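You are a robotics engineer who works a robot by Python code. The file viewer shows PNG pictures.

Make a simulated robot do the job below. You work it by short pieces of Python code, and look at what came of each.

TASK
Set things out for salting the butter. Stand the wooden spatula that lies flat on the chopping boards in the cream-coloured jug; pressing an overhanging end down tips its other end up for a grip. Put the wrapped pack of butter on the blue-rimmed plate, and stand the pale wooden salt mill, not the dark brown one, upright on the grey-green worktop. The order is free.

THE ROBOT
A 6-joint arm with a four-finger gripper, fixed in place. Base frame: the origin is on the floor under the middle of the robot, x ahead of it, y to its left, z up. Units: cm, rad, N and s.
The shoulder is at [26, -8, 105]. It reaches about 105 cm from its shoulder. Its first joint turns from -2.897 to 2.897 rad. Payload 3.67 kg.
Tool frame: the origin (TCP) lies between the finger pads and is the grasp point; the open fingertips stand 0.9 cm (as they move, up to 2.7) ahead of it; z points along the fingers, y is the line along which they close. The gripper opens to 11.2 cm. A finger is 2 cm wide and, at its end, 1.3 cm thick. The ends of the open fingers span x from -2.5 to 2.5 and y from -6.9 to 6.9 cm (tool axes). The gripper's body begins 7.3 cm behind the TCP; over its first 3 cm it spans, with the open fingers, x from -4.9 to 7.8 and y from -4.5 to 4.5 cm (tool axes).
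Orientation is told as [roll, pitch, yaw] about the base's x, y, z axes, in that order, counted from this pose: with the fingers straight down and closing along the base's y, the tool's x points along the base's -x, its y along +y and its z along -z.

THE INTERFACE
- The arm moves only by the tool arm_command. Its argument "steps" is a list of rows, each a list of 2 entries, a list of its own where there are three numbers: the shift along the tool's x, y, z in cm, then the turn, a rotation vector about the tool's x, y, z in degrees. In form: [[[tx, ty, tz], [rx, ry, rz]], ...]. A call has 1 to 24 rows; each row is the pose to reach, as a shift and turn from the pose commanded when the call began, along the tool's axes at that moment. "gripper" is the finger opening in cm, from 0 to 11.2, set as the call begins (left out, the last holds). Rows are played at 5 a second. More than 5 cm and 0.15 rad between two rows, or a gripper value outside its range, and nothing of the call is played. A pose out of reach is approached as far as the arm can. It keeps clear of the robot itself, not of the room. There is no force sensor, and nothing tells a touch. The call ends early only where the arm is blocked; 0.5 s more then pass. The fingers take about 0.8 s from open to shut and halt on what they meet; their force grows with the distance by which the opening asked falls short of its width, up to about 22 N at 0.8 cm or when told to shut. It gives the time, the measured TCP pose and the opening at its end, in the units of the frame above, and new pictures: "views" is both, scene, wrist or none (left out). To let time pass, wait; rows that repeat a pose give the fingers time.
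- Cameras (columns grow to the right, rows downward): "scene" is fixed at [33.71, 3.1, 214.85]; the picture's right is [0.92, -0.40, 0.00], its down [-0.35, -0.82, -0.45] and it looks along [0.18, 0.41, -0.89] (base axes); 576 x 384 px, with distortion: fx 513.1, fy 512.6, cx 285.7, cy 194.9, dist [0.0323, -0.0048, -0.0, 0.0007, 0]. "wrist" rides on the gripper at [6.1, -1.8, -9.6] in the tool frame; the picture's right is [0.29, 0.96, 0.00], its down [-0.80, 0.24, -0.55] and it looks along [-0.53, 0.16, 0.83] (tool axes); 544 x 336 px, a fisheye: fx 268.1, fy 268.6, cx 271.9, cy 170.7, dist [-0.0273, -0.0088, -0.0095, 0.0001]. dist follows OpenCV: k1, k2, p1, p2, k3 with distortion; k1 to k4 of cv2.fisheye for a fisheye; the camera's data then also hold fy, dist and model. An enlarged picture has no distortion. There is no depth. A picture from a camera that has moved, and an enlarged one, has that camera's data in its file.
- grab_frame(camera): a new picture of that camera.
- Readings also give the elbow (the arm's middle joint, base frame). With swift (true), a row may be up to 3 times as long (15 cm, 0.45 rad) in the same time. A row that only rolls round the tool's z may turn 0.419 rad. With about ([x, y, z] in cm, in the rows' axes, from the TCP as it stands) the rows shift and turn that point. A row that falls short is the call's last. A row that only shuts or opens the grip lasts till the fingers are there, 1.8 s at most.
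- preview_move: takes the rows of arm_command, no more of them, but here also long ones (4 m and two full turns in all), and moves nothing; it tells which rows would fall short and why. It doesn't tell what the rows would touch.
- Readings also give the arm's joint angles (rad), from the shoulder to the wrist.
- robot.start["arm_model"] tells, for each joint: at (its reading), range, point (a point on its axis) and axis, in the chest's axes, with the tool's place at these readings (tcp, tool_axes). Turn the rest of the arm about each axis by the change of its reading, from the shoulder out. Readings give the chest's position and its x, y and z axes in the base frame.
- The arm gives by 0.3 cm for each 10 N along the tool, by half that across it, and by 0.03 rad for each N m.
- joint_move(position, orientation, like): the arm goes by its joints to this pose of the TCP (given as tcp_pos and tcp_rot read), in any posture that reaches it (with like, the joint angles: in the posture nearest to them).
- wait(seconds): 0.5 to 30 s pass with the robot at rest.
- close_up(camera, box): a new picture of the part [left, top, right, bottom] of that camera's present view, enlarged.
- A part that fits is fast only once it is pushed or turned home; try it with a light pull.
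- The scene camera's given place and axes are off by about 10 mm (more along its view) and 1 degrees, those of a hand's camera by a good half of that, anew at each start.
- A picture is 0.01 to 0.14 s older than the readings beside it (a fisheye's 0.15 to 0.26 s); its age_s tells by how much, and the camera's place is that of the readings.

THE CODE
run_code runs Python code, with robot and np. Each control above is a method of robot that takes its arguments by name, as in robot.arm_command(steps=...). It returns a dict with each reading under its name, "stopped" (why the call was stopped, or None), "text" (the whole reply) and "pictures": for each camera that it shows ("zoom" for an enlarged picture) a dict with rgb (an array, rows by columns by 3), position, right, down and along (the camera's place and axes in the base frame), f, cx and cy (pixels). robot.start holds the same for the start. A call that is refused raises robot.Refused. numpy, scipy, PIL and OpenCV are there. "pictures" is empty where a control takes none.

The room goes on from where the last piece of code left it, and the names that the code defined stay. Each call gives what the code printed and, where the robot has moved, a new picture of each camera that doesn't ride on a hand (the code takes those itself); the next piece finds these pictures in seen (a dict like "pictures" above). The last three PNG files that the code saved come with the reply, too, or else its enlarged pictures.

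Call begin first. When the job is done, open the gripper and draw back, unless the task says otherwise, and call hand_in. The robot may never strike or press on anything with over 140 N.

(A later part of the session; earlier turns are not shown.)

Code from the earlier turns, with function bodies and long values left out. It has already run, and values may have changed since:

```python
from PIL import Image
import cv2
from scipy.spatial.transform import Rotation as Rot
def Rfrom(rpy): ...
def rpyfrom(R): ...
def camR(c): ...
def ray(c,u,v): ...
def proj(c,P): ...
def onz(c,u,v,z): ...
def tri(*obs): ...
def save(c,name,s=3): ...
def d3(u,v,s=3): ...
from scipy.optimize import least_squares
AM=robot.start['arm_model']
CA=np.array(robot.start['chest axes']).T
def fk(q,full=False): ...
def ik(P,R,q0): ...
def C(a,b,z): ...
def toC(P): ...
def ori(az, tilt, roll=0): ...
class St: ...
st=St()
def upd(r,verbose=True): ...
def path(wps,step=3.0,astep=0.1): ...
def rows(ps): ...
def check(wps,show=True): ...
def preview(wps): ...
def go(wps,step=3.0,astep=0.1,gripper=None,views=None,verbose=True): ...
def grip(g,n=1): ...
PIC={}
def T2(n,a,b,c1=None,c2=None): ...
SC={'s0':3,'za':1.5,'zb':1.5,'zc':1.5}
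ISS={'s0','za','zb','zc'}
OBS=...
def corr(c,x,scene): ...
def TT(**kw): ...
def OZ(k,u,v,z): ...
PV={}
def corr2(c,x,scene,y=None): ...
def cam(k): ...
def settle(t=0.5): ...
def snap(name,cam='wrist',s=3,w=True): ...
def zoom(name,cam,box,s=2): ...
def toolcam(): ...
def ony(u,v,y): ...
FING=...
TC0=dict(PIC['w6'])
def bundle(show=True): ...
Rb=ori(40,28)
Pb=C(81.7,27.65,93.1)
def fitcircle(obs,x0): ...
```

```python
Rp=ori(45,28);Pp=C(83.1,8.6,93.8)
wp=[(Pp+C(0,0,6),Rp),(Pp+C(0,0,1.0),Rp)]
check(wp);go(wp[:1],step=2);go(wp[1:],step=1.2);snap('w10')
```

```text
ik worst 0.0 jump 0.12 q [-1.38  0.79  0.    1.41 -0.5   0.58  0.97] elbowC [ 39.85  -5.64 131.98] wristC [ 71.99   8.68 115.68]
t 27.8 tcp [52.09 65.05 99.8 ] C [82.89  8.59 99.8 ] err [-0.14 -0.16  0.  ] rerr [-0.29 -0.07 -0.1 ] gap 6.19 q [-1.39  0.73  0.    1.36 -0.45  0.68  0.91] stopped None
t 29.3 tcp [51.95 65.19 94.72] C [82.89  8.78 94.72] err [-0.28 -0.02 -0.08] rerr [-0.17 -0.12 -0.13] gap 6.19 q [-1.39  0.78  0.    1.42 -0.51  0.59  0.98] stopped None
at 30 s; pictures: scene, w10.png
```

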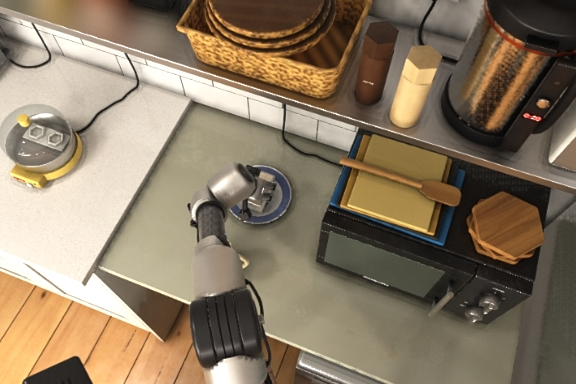

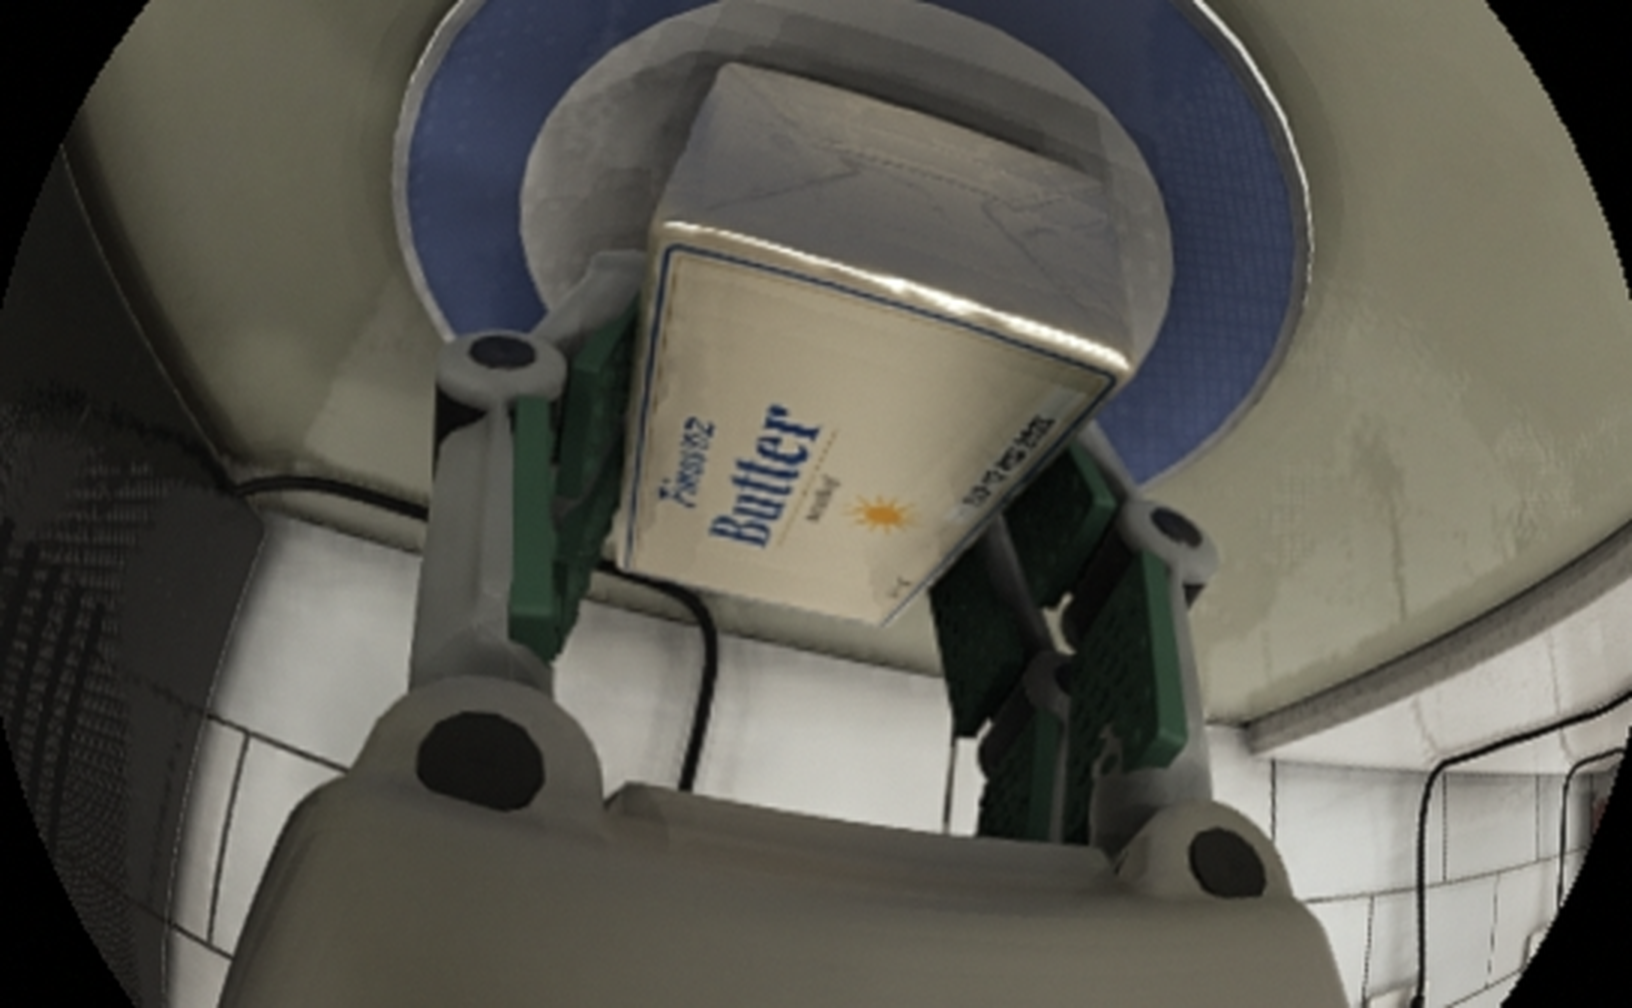

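```python
def shift(k1,k2,box):
    a=cv2.cvtColor(PIC[k1]['rgb'],cv2.COLOR_RGB2GRAY).astype(np.float32);b=cv2.cvtColor(PIC[k2]['rgb'],cv2.COLOR_RGB2GRAY).astype(np.float32)
    l,t,r,bt=[int(v/3) for v in box];m=8
    res=cv2.matchTemplate(b[max(t-m,0):bt+m,l-m:r+m],a[t:bt,l:r],cv2.TM_CCOEFF_NORMED)
    res=cv2.resize(res,None,fx=10,fy=10,interpolation=cv2.INTER_CUBIC)
    _,mx,_,loc=cv2.minMaxLoc(res);return np.array([(loc[0]+.5)/10-.5-m,(loc[1]+.5)/10-.5-min(m,t)]),round(mx,2)
for z in (94.3,94.0,93.75):
    go([(C(83.2,8.55,z),Rp)]);snap('w11')
    s1=shift('w10','w11',(660,400,920,560));s2=shift('w10','w11',(380,100,560,300))
    print(z,st.mP[2],s1,s2)
    if np.abs(s1[0]).max()>0.5: break
```

```text
t 30.3 tcp [52.21 65.31 94.33] C [83.16  8.68 94.33] err [-0.12  0.07  0.03] rerr [-0.22  0.   -0.1 ] gap 6.19 q [-1.39  0.79  0.    1.42 -0.52  0.58  0.99] stopped None
94.3 94.29 (array([0.05, 0.05]), 1.0) (array([-2.55,  4.35]), 0.95)
t 31.2 tcp [52.17 65.31 94.16] C [83.13  8.71 94.16] err [-0.16  0.07  0.16] rerr [-0.25 -0.11 -0.1 ] gap 6.19 q [-1.39  0.79  0.    1.43 -0.52  0.58  0.99] stopped None
94.0 94.16 (array([-0.05,  0.05]), 1.0) (array([-3.55,  6.25]), 0.93)
t 32.1 tcp [52.15 65.31 94.16] C [83.12  8.73 94.16] err [-0.18  0.07  0.41] rerr [-0.31 -0.33 -0.09] gap 6.19 q [-1.39  0.79  0.    1.42 -0.52  0.58  0.99] stopped None
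93.75 94.16 (array([-0.05,  0.05]), 1.0) (array([-3.65,  5.85]), 0.93)
at 33 s; pictures: scene, w11.png
```

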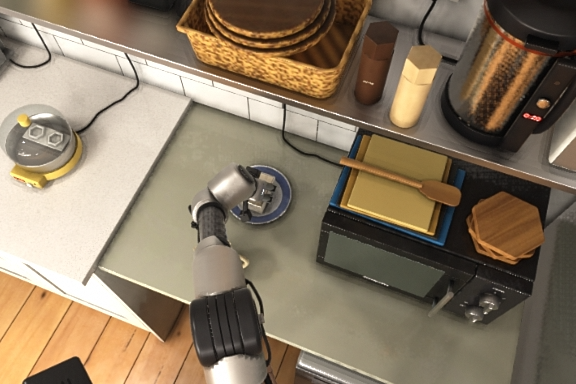

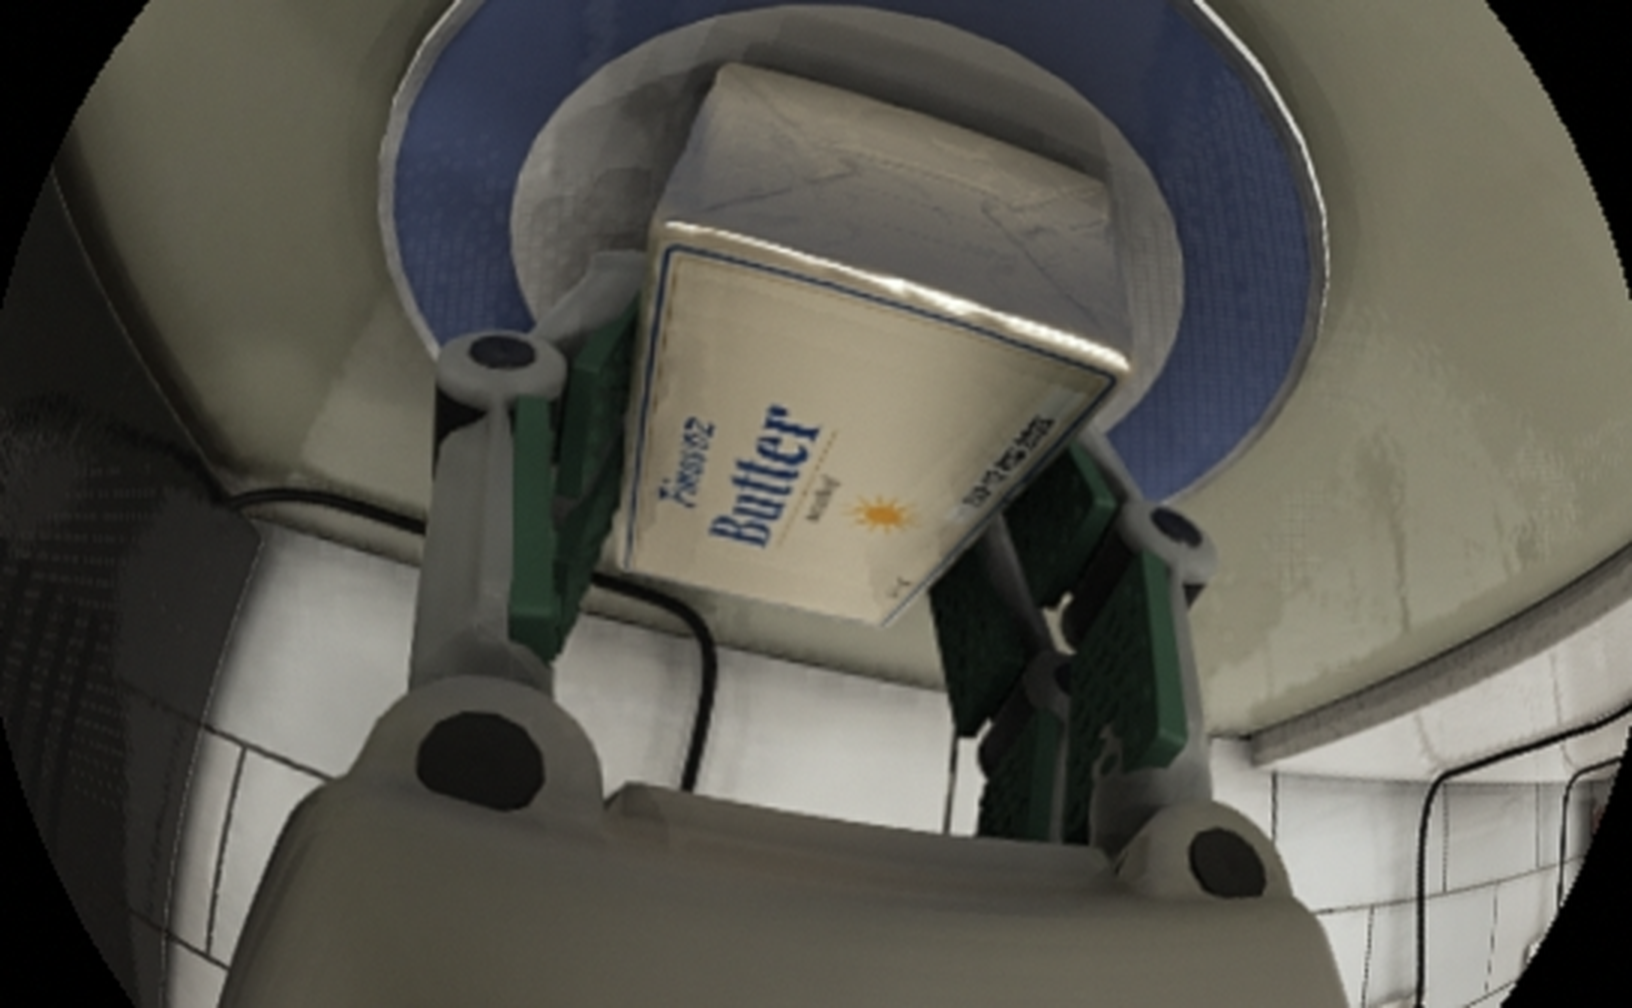

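```python
go([(C(83.2,8.55,94.2),Rp)])
grip(7.8)
go([(C(82.5,8.55,97),Rp),(C(78,8.55,106),Rp)],step=2)
snap('w12')
wp=[(C(66,2,122),ori(45,35))]
check(wp);go(wp,gripper=11.2)
```

```text
t 33.3 tcp [52.17 65.26 94.18] C [83.1   8.68 94.18] err [-0.16  0.02 -0.02] rerr [-0.28 -0.15 -0.18] gap 6.19 q [-1.39  0.79  0.    1.43 -0.52  0.58  0.99] stopped None
t 34.0 tcp [52.13 65.31 94.21] C [83.11  8.74 94.21] err [-0.2   0.07  0.01] rerr [-0.32 -0.11 -0.18] gap 7.79 q [-1.39  0.79  0.    1.42 -0.51  0.58  0.99] stopped None
t 36.1 tcp [ 48.66  61.58 105.93] C [ 78.01   8.59 105.93] err [-0.02  0.04 -0.07] rerr [-0.32 -0.11 -0.18] gap 7.79 q [-1.44  0.58  0.    1.48 -0.44  0.74  0.93] stopped None
ik worst 0.0 jump 0.06 q [-1.5   0.13  0.    1.78 -0.54  0.82  1.  ] elbowC [ 19.63 -17.96 146.58] wristC [ 52.43   2.09 141.37]
t 38.6 tcp [ 44.9   48.25 121.87] C [ 65.88   1.91 121.87] err [-0.02 -0.15 -0.13] rerr [-0.06 -0.07 -0.15] gap 11.2 q [-1.5   0.12  0.    1.78 -0.54  0.83  1.01] stopped None
at 39 s; pictures: scene, w12.png
```

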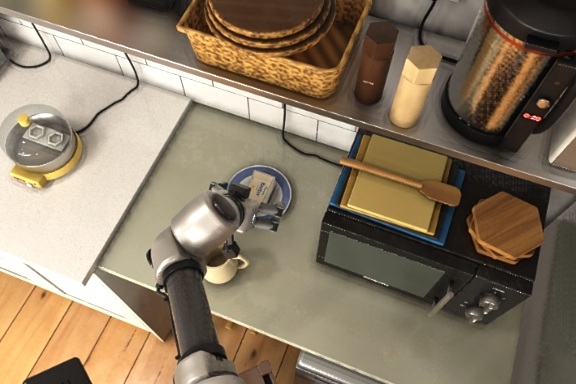

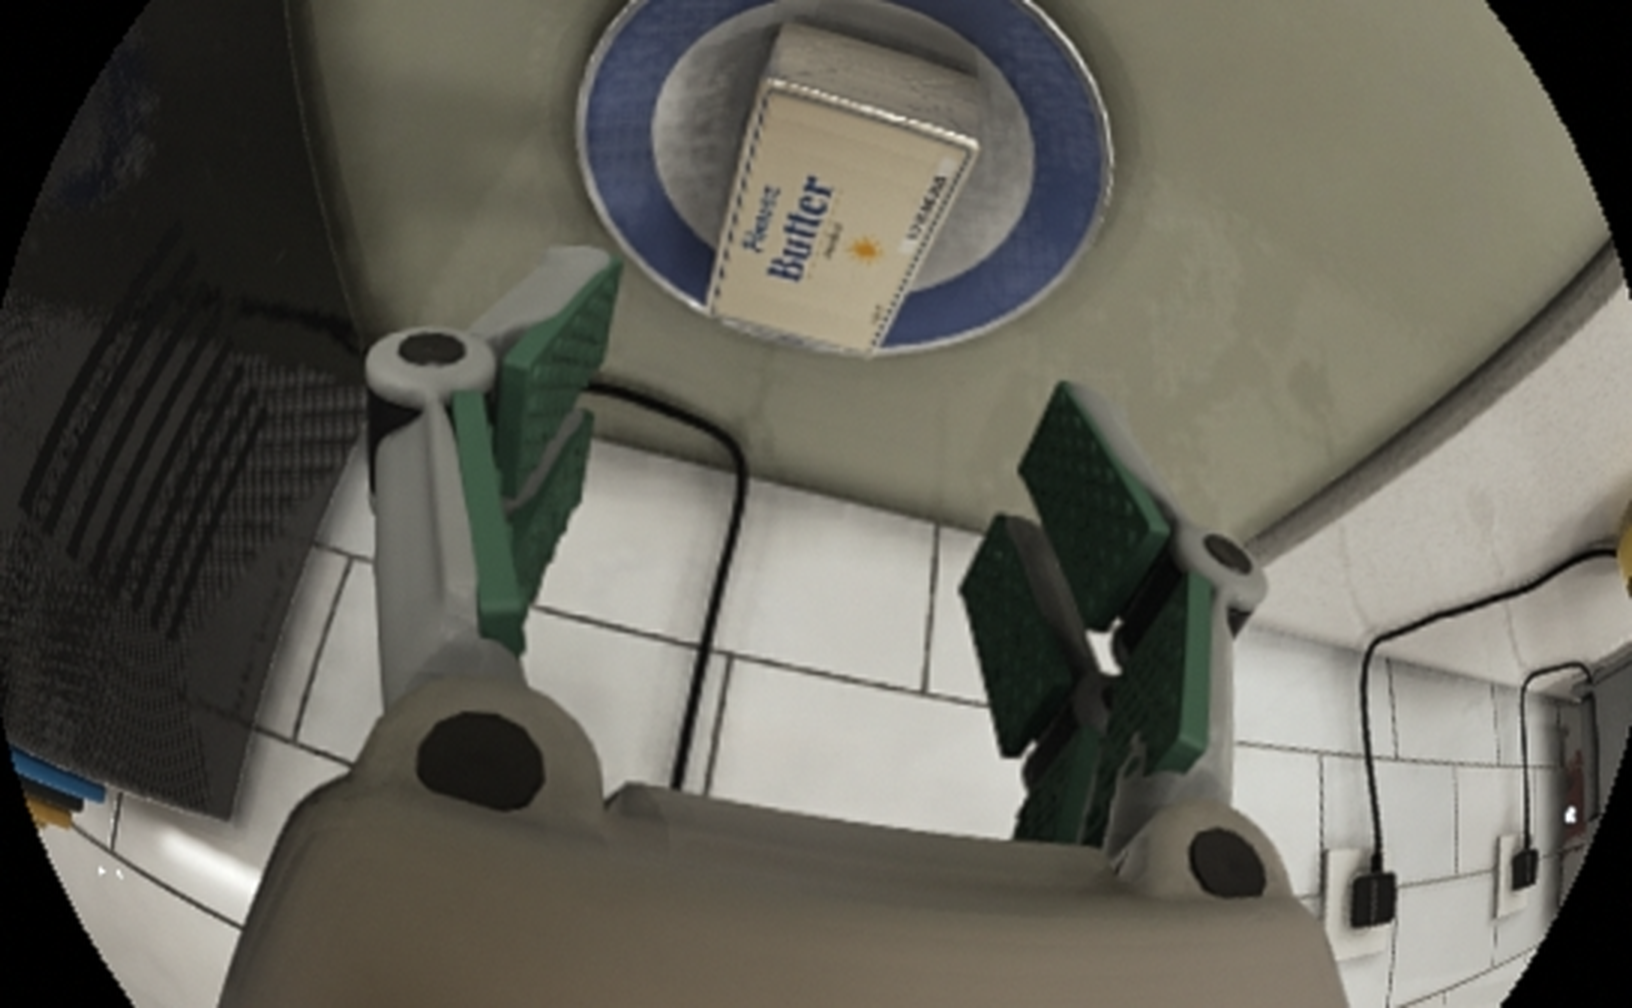

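```python
wp=[(C(58,-12,140),ori(45,38)),(C(66,-22,156),ori(45,45))]
check(wp);go(wp,step=4);snap('m1')
```

```text
ik worst 0.0 jump 0.16 q [-1.04  0.11  0.    0.85 -0.18  1.42  0.21] elbowC [ 20.75 -21.98 146.77] wristC [ 49.27 -21.88 172.72]
t 42.3 tcp [ 61.88  31.48 156.18] C [ 65.86 -21.96 156.18] err [-0.13 -0.07  0.18] rerr [-0.25  0.02 -0.18] gap 11.2 q [-1.05  0.11  0.    0.84 -0.19  1.43  0.22] stopped None
at 43 s; pictures: scene, m1.png
```

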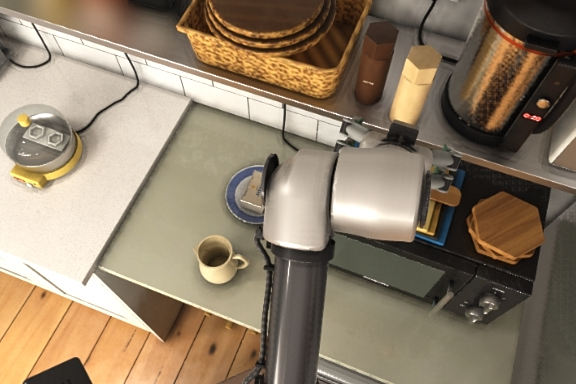

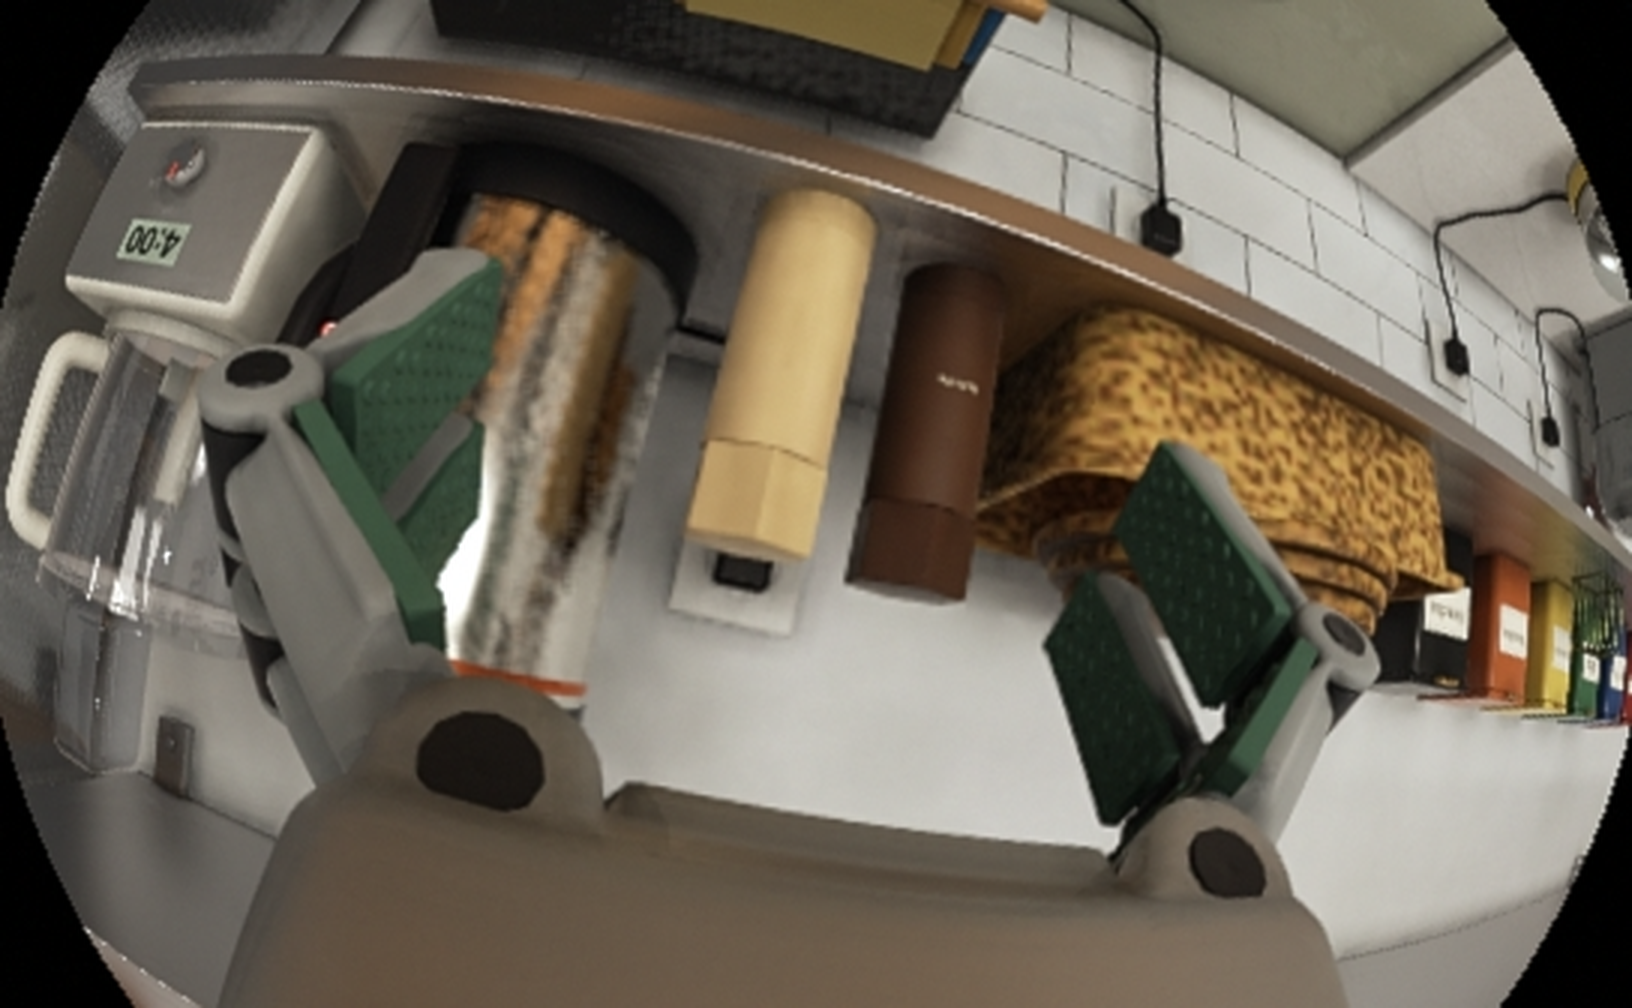

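```python
wp=[(C(71,-17,161),ori(40,35))]
check(wp);go(wp,step=3);snap('m2')
```

```text
ik worst 5.829 jump 0.49 q [-1.14  0.44  0.    0.25 -0.29  1.77  0.29] elbowC [ 32.67 -16.61 141.79] wristC [ 52.97 -16.2  174.66]
t 43.8 tcp [ 61.88  34.07 157.72] C [ 67.71 -20.14 157.72] err [-0.08 -4.55 -3.28] rerr [ 4.49 -5.07  3.08] gap 11.2 q [-1.08  0.38  0.    0.3  -0.22  1.75  0.21] stopped None
at 44 s; pictures: scene, m2.png
```

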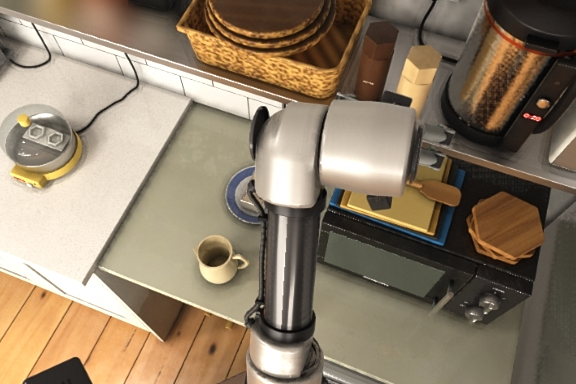

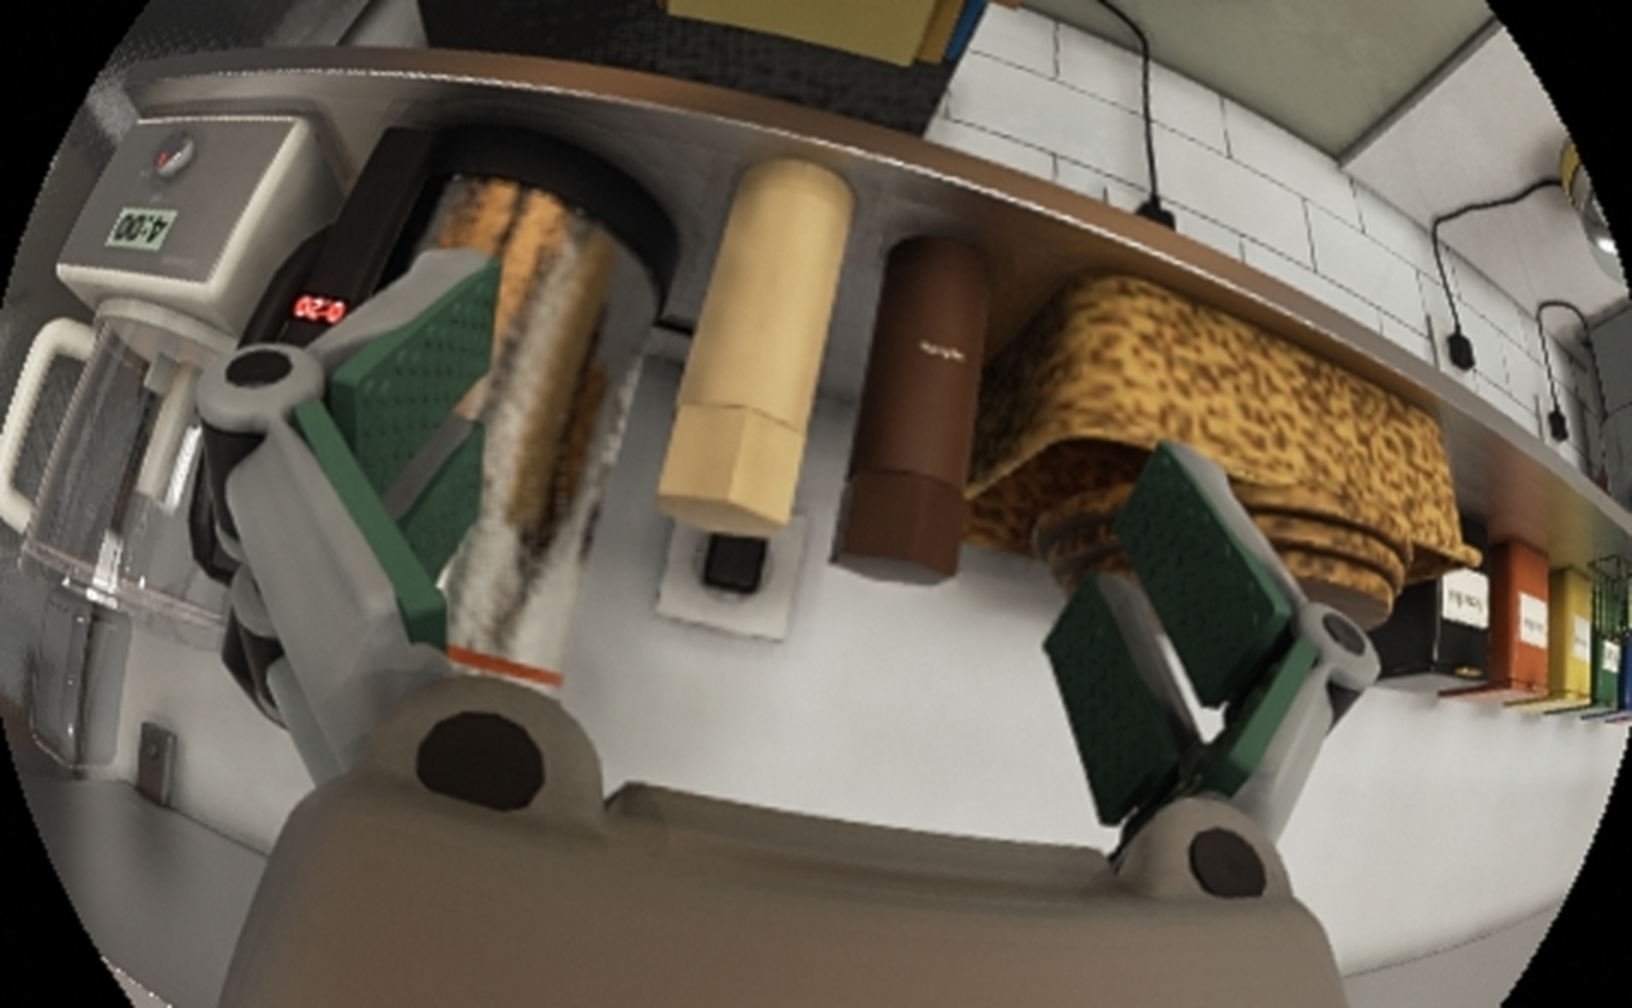

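```python
st.P,st.R=st.mP.copy(),st.mR.copy()
def go(wps,step=3.0,astep=0.1,gripper=None,views=None,verbose=True,force=False):
    w,j,q=check(wps,False)
    if (w>0.05 or j>0.45) and not force: raise Exception(f'ik {w} {j} {q}')
    ps=path(wps,step,astep)
    while ps:
        ch,ps=ps[:24],ps[24:]
        kw={}
        if gripper is not None: kw['gripper']=gripper;gripper=None
        r=robot.arm_command(steps=rows(ch),**kw)
        st.P,st.R=ch[-1]
        upd(r,verbose and not ps)
        if r['stopped'] or np.linalg.norm(st.mP-st.P)>1.5:
            print(r['text']); st.P,st.R=st.mP.copy(),st.mR.copy(); raise Exception('stopped/short')
    return r
go([(C(66,-22,154),ori(45,48))],force=True)
for n,o in dict(sF=dict(zb=(491,285),m1=(757,541),m2=(728,500)),sFR=dict(zb=(562,279),m1=(688,533),m2=(660,494)),sL=dict(zb=(440,239),m1=(810,557),m2=(789,525)),
  sF2=dict(zb=(472,346),m1=(770,444),m2=(744,405)),pF=dict(zb=(317,182),m2=(913,559)),pFR=dict(zb=(389,175),m2=(846,553)),pL=dict(zb=(269,140),m2=(955,572)),ptxt=dict(zb=(282,339),m1=(958,384),m2=(942,352)),
  timer=dict(s0=(1596,351),m2=(319,308),w1=(237,860))).items():
    print(n,TT(**o))
```

```text
t 45.5 tcp [ 61.91  31.44 154.  ] C [ 65.86 -22.01 154.  ] err [-0.1  -0.11  0.  ] rerr [0.06 0.21 0.19] gap 11.2 q [-1.04  0.01  0.    1.06 -0.2   1.25  0.24] stopped None
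sF (array([ 82.36, -21.23, 154.2 ]), array([0.02, 0.11, 0.11]))
sFR (array([ 83.49, -23.66, 154.29]), array([0.07, 0.18, 0.15]))
sL (array([ 83.92, -18.9 , 154.13]), array([0.02, 0.13, 0.11]))
sF2 (array([ 82.61, -21.42, 150.51]), array([0.13, 0.17, 0.06]))
pF (array([ 85.02, -13.75, 154.05]), array([0.05, 0.05]))
pFR (array([ 86.29, -16.19, 154.11]), array([0.07, 0.07]))
pL (array([ 86.68, -11.4 , 153.8 ]), array([0.02, 0.02]))
ptxt (array([ 84.91, -13.88, 145.08]), array([0.08, 0.13, 0.05]))
timer (array([ 83.1 , -39.56, 150.05]), array([0.07, 0.09, 0.04]))
at 45 s; pictures: scene
```

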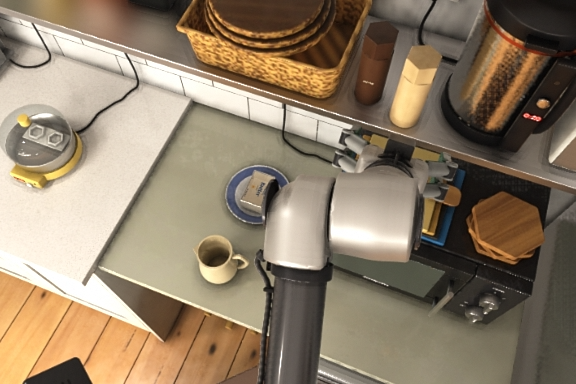

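```python
hs=np.array([OZ('zb',u,v,154.2) for u,v in [(462,189),(533,186),(585,231),(562,279),(491,285),(440,239)]]);print(hs,hs.mean(0))
hp=np.array([OZ('zb',u,v,154.1) for u,v in [(291,93),(359,86),(408,126),(389,175),(317,182),(269,140)]]);print(hp.mean(0))
for z in (138.3,138.8,139.3):print(z,OZ('zb',425,524,z),OZ('m1',822,189,z),OZ('m2',797,159,z),'edge',OZ('zb',300,517,z),OZ('m1',850,165,z))
print('kettle base',fitcircle({'zb':[(581,420),(600,490),(660,545),(600,345)],'m1':[(697,255),(660,190),(580,152)],'m2':[(678,240),(640,172),(560,135)]},[92,-36,140,8]))
# planes tangent to kettle side, seen from two places
for k,pts in {'m1':[(660,360),(585,690)],'m2':[(640,370),(562,685)],'zb':[(650,250),(750,30)]}.items():
    c=cam(k)
    for uv in pts:
        d=toC(ray(c,*d3(*uv,SC.get(k,3))));o=toC(c['position']);print(k,[o+d*(a-o[0])/d[0] for a in (88,92)])
for t in (50,55,60,65,70):
    print(t,end=' ');check([(C(70,-21.5,152),ori(45,t)),(C(85,-21.5,149),ori(45,t)),(C(85,-21.5,152),ori(45,t))])
    print(t,end=' ');check([(C(62,-15,140),ori(45,t)),(C(60,-5,120),ori(45,t)),(C(60,-5,100),ori(45,t))])
```

```text
[[ 86.54 -19.03 154.2 ]
 [ 87.65 -21.51 154.2 ]
 [ 86.17 -23.86 154.2 ]
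 [ 83.59 -23.6  154.2 ]
 [ 82.37 -21.22 154.2 ]
 [ 83.84 -18.89 154.2 ]] [ 85.03 -21.35 154.2 ]
[ 87.69 -13.88 154.1 ]
138.3 [ 83.01 -21.88 138.3 ] [ 83.51 -21.89 138.3 ] [ 83.26 -21.79 138.3 ] edge [ 81.41 -16.68 138.3 ] [ 81.17 -21.15 138.3 ]
138.8 [ 82.64 -21.88 138.8 ] [ 82.79 -21.93 138.8 ] [ 82.65 -21.78 138.8 ] edge [ 81.05 -16.71 138.8 ] [ 80.51 -21.21 138.8 ]
139.3 [ 82.27 -21.87 139.3 ] [ 82.06 -21.98 139.3 ] [ 82.05 -21.78 139.3 ] edge [ 80.69 -16.74 139.3 ] [ 79.84 -21.27 139.3 ]
kettle base (array([ 93.12, -34.81, 138.1 ,   8.08]), np.float64(0.3548272954236795))
m1 [array([ 88.  , -26.91, 146.42]), array([ 92.  , -27.28, 144.97])]
m1 [array([ 88.  , -26.63, 161.31]), array([ 92.  , -26.97, 161.59])]
m2 [array([ 88.  , -26.17, 147.83]), array([ 92.  , -26.74, 146.2 ])]
m2 [array([ 88.  , -26.09, 161.6 ]), array([ 92.  , -26.65, 161.66])]
zb [array([ 88.  , -26.49, 152.32]), array([ 92.  , -26.84, 148.28])]
zb [array([ 88.  , -26.63, 163.19]), array([ 92.  , -26.99, 159.85])]
50 ik worst 1.447 jump 0.22 q [-0.97  0.62  0.    0.23 -0.15  1.4   0.14] elbowC [ 39.97 -19.09 137.18] wristC [ 65.68 -21.39 165.8 ]
50 ik worst 0.0 jump 0.22 q [-1.22  0.18  0.    2.54 -2.43  0.51  2.78] elbowC [ 22.99 -19.24 146.03] wristC [ 41.88  -4.88 115.2 ]
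55 ik worst 0.0 jump 0.35 q [-0.97  0.55  0.    0.38 -0.16  1.26  0.16] elbowC [ 37.71 -19.48 139.04] wristC [ 65.62 -21.36 165.56]
55 ik worst 0.088 jump 0.19 q [-1.22  0.21  0.    2.57 -2.52  0.64  2.88] elbowC [ 23.9  -18.77 145.73] wristC [ 40.71  -4.84 113.59]
60 ik worst 0.0 jump 0.2 q [-0.97  0.4   0.    0.72 -0.2   0.99  0.2 ] elbowC [ 32.38 -20.38 142.51] wristC [ 64.52 -21.36 163.82]
60 ik worst 1.057 jump 0.19 q [-1.23  0.24  0.    2.57 -2.56  0.75  2.93] elbowC [ 25.29 -18.02 145.2 ] wristC [ 40.57  -4.46 112.18]
65 ik worst 0.0 jump 0.19 q [-0.98  0.32  0.    0.9  -0.24  0.8   0.25] elbowC [ 29.42 -20.89 143.99] wristC [ 63.56 -21.35 161.99]
65 ik worst 1.94 jump 0.24 q [-1.24  0.29  0.    2.57 -2.59  0.86  2.97] elbowC [ 26.87 -17.08 144.51] wristC [ 40.44  -3.99 110.58]
70 ik worst 0.0 jump 0.18 q [-0.98  0.27  0.    1.06 -0.31  0.63  0.32] elbowC [ 27.23 -21.29 144.9 ] wristC [ 62.77 -21.34 160.08]
70 ik worst 2.692 jump 0.33 q [-1.26  0.34  0.    2.57 -2.59  0.99  3.  ] elbowC [ 28.54 -15.91 143.63] wristC [ 40.26  -3.38 108.82]
at 45 s; pictures: none, as the robot has not moved
```

```python
def trace(wps):
    q=st.q.copy();P0,R0_=st.P,st.R
    for w in wps:
        ps=path([w]);e=0;j=0
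        for P,R in ps:
            q2,ee=ik(P,R,q);e=max(e,ee);j=max(j,np.abs(q2-q).max());q=q2
        pts=fk(q,True)[2]
        print(toC(w[0]),'e',round(e,2),'j',round(j,2),'q',q,'elb',toC(pts[3]),'wr',toC(pts[5]))
        st.P,st.R=w
    st.P,st.R=P0,R0_
Pm=C(85.0,-21.4,147)
for t in (55,60):
    Rm=ori(36,t);hd=np.array([np.cos(np.radians(36)),np.sin(np.radians(36)),0])
    trace([(Pm-12*hd+C(0,0,2),Rm),(Pm,Rm),(Pm+C(0,0,2),Rm),(Pm-14*hd+C(0,0,2),Rm),(C(68,10,140),ori(50,t)),(C(70,25,120),ori(55,t)),(C(78,27,105),ori(55,t)),(C(78,27,97.5),ori(55,t)),(C(69,25.5,100),ori(55,t))])
```

```text
[ 73.16 -19.44 149.  ] e 0.0 j 0.1 q [-1.12  0.07  0.    1.28 -0.49  0.96  0.6 ] elb [ 18.93 -21.84 147.08] wr [ 54.04 -16.27 162.56]
[ 85.  -21.4 147. ] e 0.0 j 0.1 q [-1.02  0.38  0.    0.88 -0.38  0.99  0.45] elb [ 31.47 -19.64 142.9 ] wr [ 65.88 -18.23 160.56]
[ 85.  -21.4 149. ] e 0.0 j 0.14 q [-1.02  0.43  0.    0.74 -0.36  1.08  0.41] elb [ 33.15 -19.23 141.96] wr [ 65.88 -18.23 162.56]
[ 71.19 -19.11 149.  ] e 0.0 j 0.17 q [-1.14  0.02  0.    1.34 -0.52  0.96  0.63] elb [ 16.97 -22.39 147.36] wr [ 52.07 -15.95 162.56]
[ 68.  10. 140.] e 0.0 j 0.05 q [-1.62  0.15  0.    1.46 -0.8   0.9   1.06] elb [ 19.52 -16.33 146.33] wr [ 48.69   8.45 153.56]
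[ 70.  25. 120.] e 0.0 j 0.06 q [-1.71  0.44  0.    1.61 -1.18  0.65  1.58] elb [ 25.61  -6.9  141.75] wr [ 50.89  21.77 133.56]
[ 78.  27. 105.] e 0.0 j 0.06 q [-1.6   0.72  0.    1.55 -1.54  0.51  1.94] elb [ 33.89  -1.85 134.41] wr [ 58.9   23.77 118.56]
[78.  27.  97.5] e 0.0 j 0.1 q [-1.57  0.8   0.    1.6  -1.8   0.5   2.21] elb [ 36.24  -0.68 131.55] wr [ 58.9   23.77 111.06]
[ 69.   25.5 100. ] e 0.0 j 0.07 q [-1.65  0.63  0.    1.86 -1.85  0.58  2.35] elb [ 30.91  -2.69 136.95] wr [ 49.9   22.27 113.56]
[ 73.16 -19.44 149.  ] e 0.0 j 0.14 q [-1.13  0.02  0.    1.4  -0.6   0.83  0.69] elb [ 17.08 -22.45 147.35] wr [ 52.95 -16.09 160.82]
[ 85.  -21.4 147. ] e 0.0 j 0.09 q [-1.02  0.32  0.    1.05 -0.47  0.82  0.54] elb [ 29.   -20.16 144.1 ] wr [ 64.79 -18.05 158.82]
[ 85.  -21.4 149. ] e 0.0 j 0.11 q [-1.03  0.35  0.    0.94 -0.44  0.89  0.5 ] elb [ 30.15 -19.85 143.56] wr [ 64.79 -18.05 160.82]
[ 71.19 -19.11 149.  ] e 0.0 j 0.14 q [-1.15 -0.03  0.    1.45 -0.62  0.83  0.73] elb [ 15.2  -23.03 147.53] wr [ 50.98 -15.77 160.82]
[ 68.  10. 140.] e 0.0 j 0.05 q [-1.62  0.12  0.    1.57 -0.95  0.81  1.2 ] elb [ 18.65 -17.3  146.64] wr [ 47.58   8.36 151.82]
[ 70.  25. 120.] e 0.0 j 0.07 q [-1.7   0.43  0.    1.69 -1.41  0.63  1.79] elb [ 25.56  -7.41 142.  ] wr [ 49.8   21.58 131.82]
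[ 78.  27. 105.] e 0.0 j 0.07 q [-1.58  0.71  0.    1.6  -1.79  0.54  2.17] elb [ 34.22  -2.2  134.43] wr [ 57.8   23.58 116.82]
[78.  27.  97.5] e 0.0 j 0.08 q [-1.56  0.81  0.    1.63 -2.    0.57  2.39] elb [ 36.61  -0.8  131.32] wr [ 57.8   23.58 109.32]
[ 69.   25.5 100. ] e 0.0 j 0.07 q [-1.65  0.64  0.    1.89 -2.01  0.65  2.5 ] elb [ 31.26  -2.51 136.62] wr [ 48.8   22.08 111.82]
at 45 s; pictures: none, as the robot has not moved
```

```python
def capsules(q):
    P,R,pts=fk(q,True)
    # forearm axis
    T=np.eye(3)
    for i in (0,1,3): 
        ax=np.array(AM['axis'][i]);T=T@Rot.from_rotvec(ax/np.linalg.norm(ax)*(q[i]-AM['at'][i])).as_matrix()
    fa=CA@T@np.array(AM['axis'][4]); fe=pts[4]+fa*((pts[5]-pts[4])@fa)
    u=(fe-pts[5]);u/=np.linalg.norm(u)
    return {'upper':(pts[1],pts[3],7.5),'fore1':(pts[3],pts[4],6.5),'fore':(pts[4],fe,4.0),'wl':(fe+u*1.0,pts[5]-u*1.0,5.0),'hand':(pts[5],P-R[:,2]*11,5.0),'cam':(P+R@[6.5,-1.8,-10],P+R@[6.5,-1.8,-11.5],3.0),'body':(P+R@[-2.5,0,-9.5],P+R@[4,0,-9.5],3.0)}
def dbox(p,lo,hi): return np.linalg.norm(np.maximum(0,np.maximum(np.array(lo)-p,p-np.array(hi))),axis=-1)
def dcyl(p,c,r,z0,z1): return np.hypot(np.maximum(0,np.hypot(p[:,0]-c[0],p[:,1]-c[1])-r),np.maximum(0,np.maximum(z0-p[:,2],p[:,2]-z1)))
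OB={'jug':lambda p:dcyl(p,(60.4,10),5.3,89,101.5),'top':lambda p:dbox(p,(48,-64,0),(106,40,89.3)),'white':lambda p:dbox(p,(44,40,0),(106,200,90.7)),
 'mw':lambda p:dbox(p,(70.5,-57,89),(101,-12.3,115.7)),'boards':lambda p:dbox(p,(73.5,-37.5,115),(94,-13,119)),'shelf':lambda p:dbox(p,(80.7,-64,136.3),(106,200,138.8)),
 'fridge':lambda p:dbox(p,(44,-130,0),(106,-65,190)),'kettle':lambda p:np.minimum(dcyl(p,(93.1,-34.8),8.3,138,168),dbox(p,(82,-42,138),(88,-37,166))),'pepper':lambda p:dcyl(p,(87.7,-13.9),2.7,138,154.3)}
def clear(q,n=3):
    out=[]
    for k,(a,b,r) in capsules(q).items():
        pp=toC(np.linspace(a,b,25))
        for o,f in OB.items(): out.append((round(float(f(pp).min()-r),1),k,o))
    return sorted(out)[:n]
def trace(wps):
    q=st.q.copy();P0,R0_=st.P,st.R
    for w in wps:
        ps=path([w]);e=0;j=0;cl=[]
        for P,R in ps:
            q2,ee=ik(P,R,q);e=max(e,ee);j=max(j,np.abs(q2-q).max());q=q2;cl+=clear(q,1)
        print(toC(w[0]),'e',round(e,2),'j',round(j,2),'q',q,min(cl),clear(q,2))
        st.P,st.R=w
    st.P,st.R=P0,R0_
t=56
for (a,b,h) in [(78,27,55),(80,29,60),(80,30,75),(84,29,65),(60,-15,100),(60,-8,110)]:
    hv=np.array([np.cos(np.radians(h)),np.sin(np.radians(h)),0])
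    print(a,b,h);trace([(C(68,min(b,10),140),ori(55,t)),(C(min(a,70),b,120),ori(h,t)),(C(a,b,97.5),ori(h,t)),(C(a,b,102)-6*hv,ori(h,t))])
```

```text
78 27 55
[ 68.  10. 140.] e 0.0 j 0.08 q [-1.6   0.12  0.    1.5  -0.76  0.8   0.98] (17.9, 'body', 'shelf') [(17.9, 'body', 'shelf'), (17.9, 'hand', 'shelf')]
[ 70.  27. 120.] e 0.0 j 0.08 q [-1.73  0.47  0.    1.57 -1.19  0.67  1.6 ] (14.9, 'body', 'shelf') [(16.3, 'body', 'shelf'), (17.2, 'hand', 'shelf')]
[78.  27.  97.5] e 0.0 j 0.09 q [-1.57  0.81  0.    1.6  -1.84  0.51  2.25] (0.8, 'wl', 'jug') [(0.8, 'wl', 'jug'), (2.6, 'fore', 'jug')]
[ 72.08  26.   102.  ] e 0.0 j 0.06 q [-1.63  0.65  0.    1.77 -1.8   0.55  2.25] (2.4, 'wl', 'jug') [(3.9, 'cam', 'jug'), (6.3, 'wl', 'jug')]
80 29 60
[ 68.  10. 140.] e 0.0 j 0.08 q [-1.6   0.12  0.    1.5  -0.76  0.8   0.98] (17.9, 'body', 'shelf') [(17.9, 'body', 'shelf'), (17.9, 'hand', 'shelf')]
[ 70.  29. 120.] e 0.0 j 0.06 q [-1.73  0.48  0.    1.55 -1.18  0.6   1.54] (14.8, 'body', 'shelf') [(16.2, 'body', 'shelf'), (17.0, 'hand', 'shelf')]
[80.  29.  97.5] e 0.0 j 0.08 q [-1.54  0.85  0.    1.52 -1.89  0.43  2.21] (0.3, 'wl', 'jug') [(0.3, 'wl', 'jug'), (2.2, 'fore', 'jug')]
[ 74.19  27.49 102.  ] e 0.0 j 0.07 q [-1.59  0.68  0.    1.71 -1.88  0.46  2.24] (1.5, 'wl', 'jug') [(4.4, 'cam', 'jug'), (4.8, 'wl', 'jug')]
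80 30 75
[ 68.  10. 140.] e 0.0 j 0.08 q [-1.6   0.12  0.    1.5  -0.76  0.8   0.98] (17.9, 'body', 'shelf') [(17.9, 'body', 'shelf'), (17.9, 'hand', 'shelf')]
[ 70.  30. 120.] e 0.0 j 0.06 q [-1.67  0.45  0.    1.61 -1.14  0.33  1.33] (14.5, 'body', 'shelf') [(15.6, 'body', 'shelf'), (16.2, 'hand', 'shelf')]
[80.  30.  97.5] e 0.0 j 0.2 q [-1.43  0.83  0.    1.48 -2.56  0.18  2.64] (1.0, 'wl', 'jug') [(1.0, 'wl', 'jug'), (2.5, 'fore', 'jug')]
[ 74.78  27.04 102.  ] e 0.0 j 0.07 q [-1.44  0.65  0.    1.69 -2.61  0.21  2.69] (1.7, 'cam', 'jug') [(1.7, 'cam', 'jug'), (5.4, 'body', 'jug')]
84 29 65
[ 68.  10. 140.] e 0.0 j 0.08 q [-1.6   0.12  0.    1.5  -0.76  0.8   0.98] (17.9, 'body', 'shelf') [(17.9, 'body', 'shelf'), (17.9, 'hand', 'shelf')]
[ 70.  29. 120.] e 0.0 j 0.05 q [-1.71  0.46  0.    1.59 -1.2   0.5   1.49] (14.7, 'body', 'shelf') [(16.0, 'body', 'shelf'), (16.8, 'hand', 'shelf')]
[84.  29.  97.5] e 0.0 j 0.1 q [-1.47  0.9   0.    1.41 -1.96  0.3   2.17] (-0.5, 'wl', 'jug') [(-0.5, 'wl', 'jug'), (1.5, 'fore', 'jug')]
[ 78.35  26.99 102.  ] e 0.0 j 0.08 q [-1.5   0.72  0.    1.63 -2.02  0.34  2.26] (0.6, 'wl', 'jug') [(3.7, 'wl', 'jug'), (4.4, 'cam', 'jug')]
60 -15 100
[ 68. -15. 140.] e 0.0 j 0.14 q [-1.13 -0.13  0.    1.71 -0.25  0.61  0.31] (17.9, 'body', 'shelf') [(17.9, 'body', 'shelf'), (17.9, 'hand', 'shelf')]
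[ 60. -15. 120.] e 0.0 j 0.3 q [-0.69 -0.05  0.    1.96  1.07  0.96 -1.59] (13.6, 'cam', 'mw') [(13.6, 'cam', 'mw'), (13.9, 'hand', 'mw')]
[ 60.  -15.   97.5] e 0.0 j 0.11 q [-0.61  0.35  0.    2.2   1.54  0.85 -2.4 ] (5.4, 'cam', 'top') [(5.4, 'cam', 'top'), (7.2, 'body', 'top')]
[ 56.52 -19.89 102.  ] e 0.0 j 0.06 q [-0.49  0.21  0.    2.23  1.36  0.94 -2.28] (6.9, 'cam', 'top') [(9.9, 'cam', 'top'), (11.7, 'body', 'top')]
60 -8 110
[ 68.  -8. 140.] e 0.0 j 0.13 q [-1.29 -0.09  0.    1.71 -0.47  0.63  0.58] (17.9, 'body', 'shelf') [(17.9, 'body', 'shelf'), (17.9, 'hand', 'shelf')]
[ 60.  -8. 120.] e 0.0 j 0.3 q [-0.83  0.    0.    1.9   1.07  0.99 -1.6 ] (11.7, 'cam', 'mw') [(11.7, 'cam', 'mw'), (12.8, 'hand', 'mw')]
[60.  -8.  97.5] e 0.0 j 0.1 q [-0.76  0.38  0.    2.14  1.5   0.87 -2.36] (5.4, 'cam', 'top') [(5.4, 'cam', 'top'), (7.2, 'body', 'top')]
[ 57.43 -13.42 102.  ] e 0.0 j 0.05 q [-0.64  0.25  0.    2.17  1.34  0.95 -2.25] (6.9, 'cam', 'top') [(9.9, 'cam', 'top'), (11.2, 'wl', 'mw')]
at 45 s; pictures: none, as the robot has not moved
```

```python
t=56
Rm=ori(36,t);hd=np.array([np.cos(np.radians(36)),np.sin(np.radians(36)),0])
trace([(Pm-9*hd+C(0,0,1),Rm),(Pm,Rm),(Pm+C(0,0,2),Rm),(Pm-14*hd+C(0,0,2),Rm),(C(68,10,140),ori(40,t)),(C(70,28,120),ori(38,t)),(C(81,28,105),ori(38,t)),(C(81,28,97.5),ori(38,t)),(C(73,29,102),ori(38,t))])
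go([(Pm-9*hd+C(0,0,1),Rm)],gripper=6.4);snap('m3')
def overlay(k,polys,name=None,col=(255,0,0)):
    c=cam(k);s=SC[k];im=np.array(Image.fromarray(c['rgb']).resize((int(c['rgb'].shape[1]*s),int(c['rgb'].shape[0]*s)),Image.LANCZOS))
    for pl in polys:
        uv=(proj(c,np.array(pl))+.5)*s-.5
        cv2.polylines(im,[np.round(uv).astype(np.int32)],False,col,1,cv2.LINE_AA)
    Image.fromarray(im).save((name or k)+'.png')
def circ(a,b,z,r): return [C(a+r*np.cos(t),b+r*np.sin(t),z) for t in np.linspace(0,2*np.pi,40)]
overlay('m3',[circ(85.05,-21.4,z,2.45) for z in (138.8,147,150.5)]+[circ(87.7,-13.9,z,2.45) for z in (138.8,147,150.5)])
```

```text
[ 76.12 -19.93 148.  ] e 0.0 j 0.1 q [-1.09  0.12  0.    1.25 -0.49  0.91  0.59] (13.0, 'body', 'pepper') [(13.0, 'body', 'pepper'), (13.4, 'hand', 'pepper')]
[ 85.  -21.4 147. ] e 0.0 j 0.1 q [-1.02  0.37  0.    0.92 -0.4   0.96  0.47] (5.4, 'body', 'pepper') [(5.4, 'body', 'pepper'), (5.5, 'hand', 'pepper')]
[ 85.  -21.4 149. ] e 0.0 j 0.13 q [-1.02  0.41  0.    0.79 -0.38  1.04  0.43] (5.5, 'hand', 'pepper') [(5.5, 'hand', 'pepper'), (5.7, 'body', 'pepper')]
[ 71.19 -19.11 149.  ] e 0.0 j 0.16 q [-1.14  0.01  0.    1.36 -0.53  0.93  0.65] (7.8, 'body', 'pepper') [(17.7, 'body', 'pepper'), (18.1, 'hand', 'pepper')]
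[ 68.  10. 140.] e 0.0 j 0.07 q [-1.66  0.21  0.    1.41 -0.9   1.04  1.24] (17.6, 'body', 'pepper') [(18.0, 'body', 'shelf'), (18.0, 'hand', 'shelf')]
[ 70.  28. 120.] e 0.0 j 0.06 q [-1.8   0.62  0.    1.32 -1.09  1.02  1.67] (14.9, 'body', 'shelf') [(16.3, 'body', 'shelf'), (17.2, 'hand', 'shelf')]
[ 81.  28. 105.] e 0.0 j 0.05 q [-1.66  0.9   0.    1.21 -1.22  0.84  1.79] (11.8, 'cam', 'jug') [(11.8, 'cam', 'jug'), (12.7, 'wl', 'jug')]
[81.  28.  97.5] e 0.0 j 0.06 q [-1.65  0.97  0.    1.27 -1.35  0.79  1.97] (5.4, 'cam', 'top') [(5.4, 'cam', 'top'), (7.2, 'body', 'top')]
[ 73.  29. 102.] e 0.0 j 0.06 q [-1.75  0.81  0.    1.46 -1.33  0.86  2.03] (6.5, 'cam', 'top') [(9.9, 'cam', 'top'), (10.5, 'cam', 'jug')]
t 47.4 tcp [ 67.58  40.07 148.03] C [ 75.98 -19.98 148.03] err [-0.06 -0.14  0.03] rerr [ 0.13 -0.02  0.12] gap 6.38 q [-1.1   0.11  0.    1.25 -0.49  0.91  0.59] stopped None
at 48 s; pictures: scene, m3.png
```

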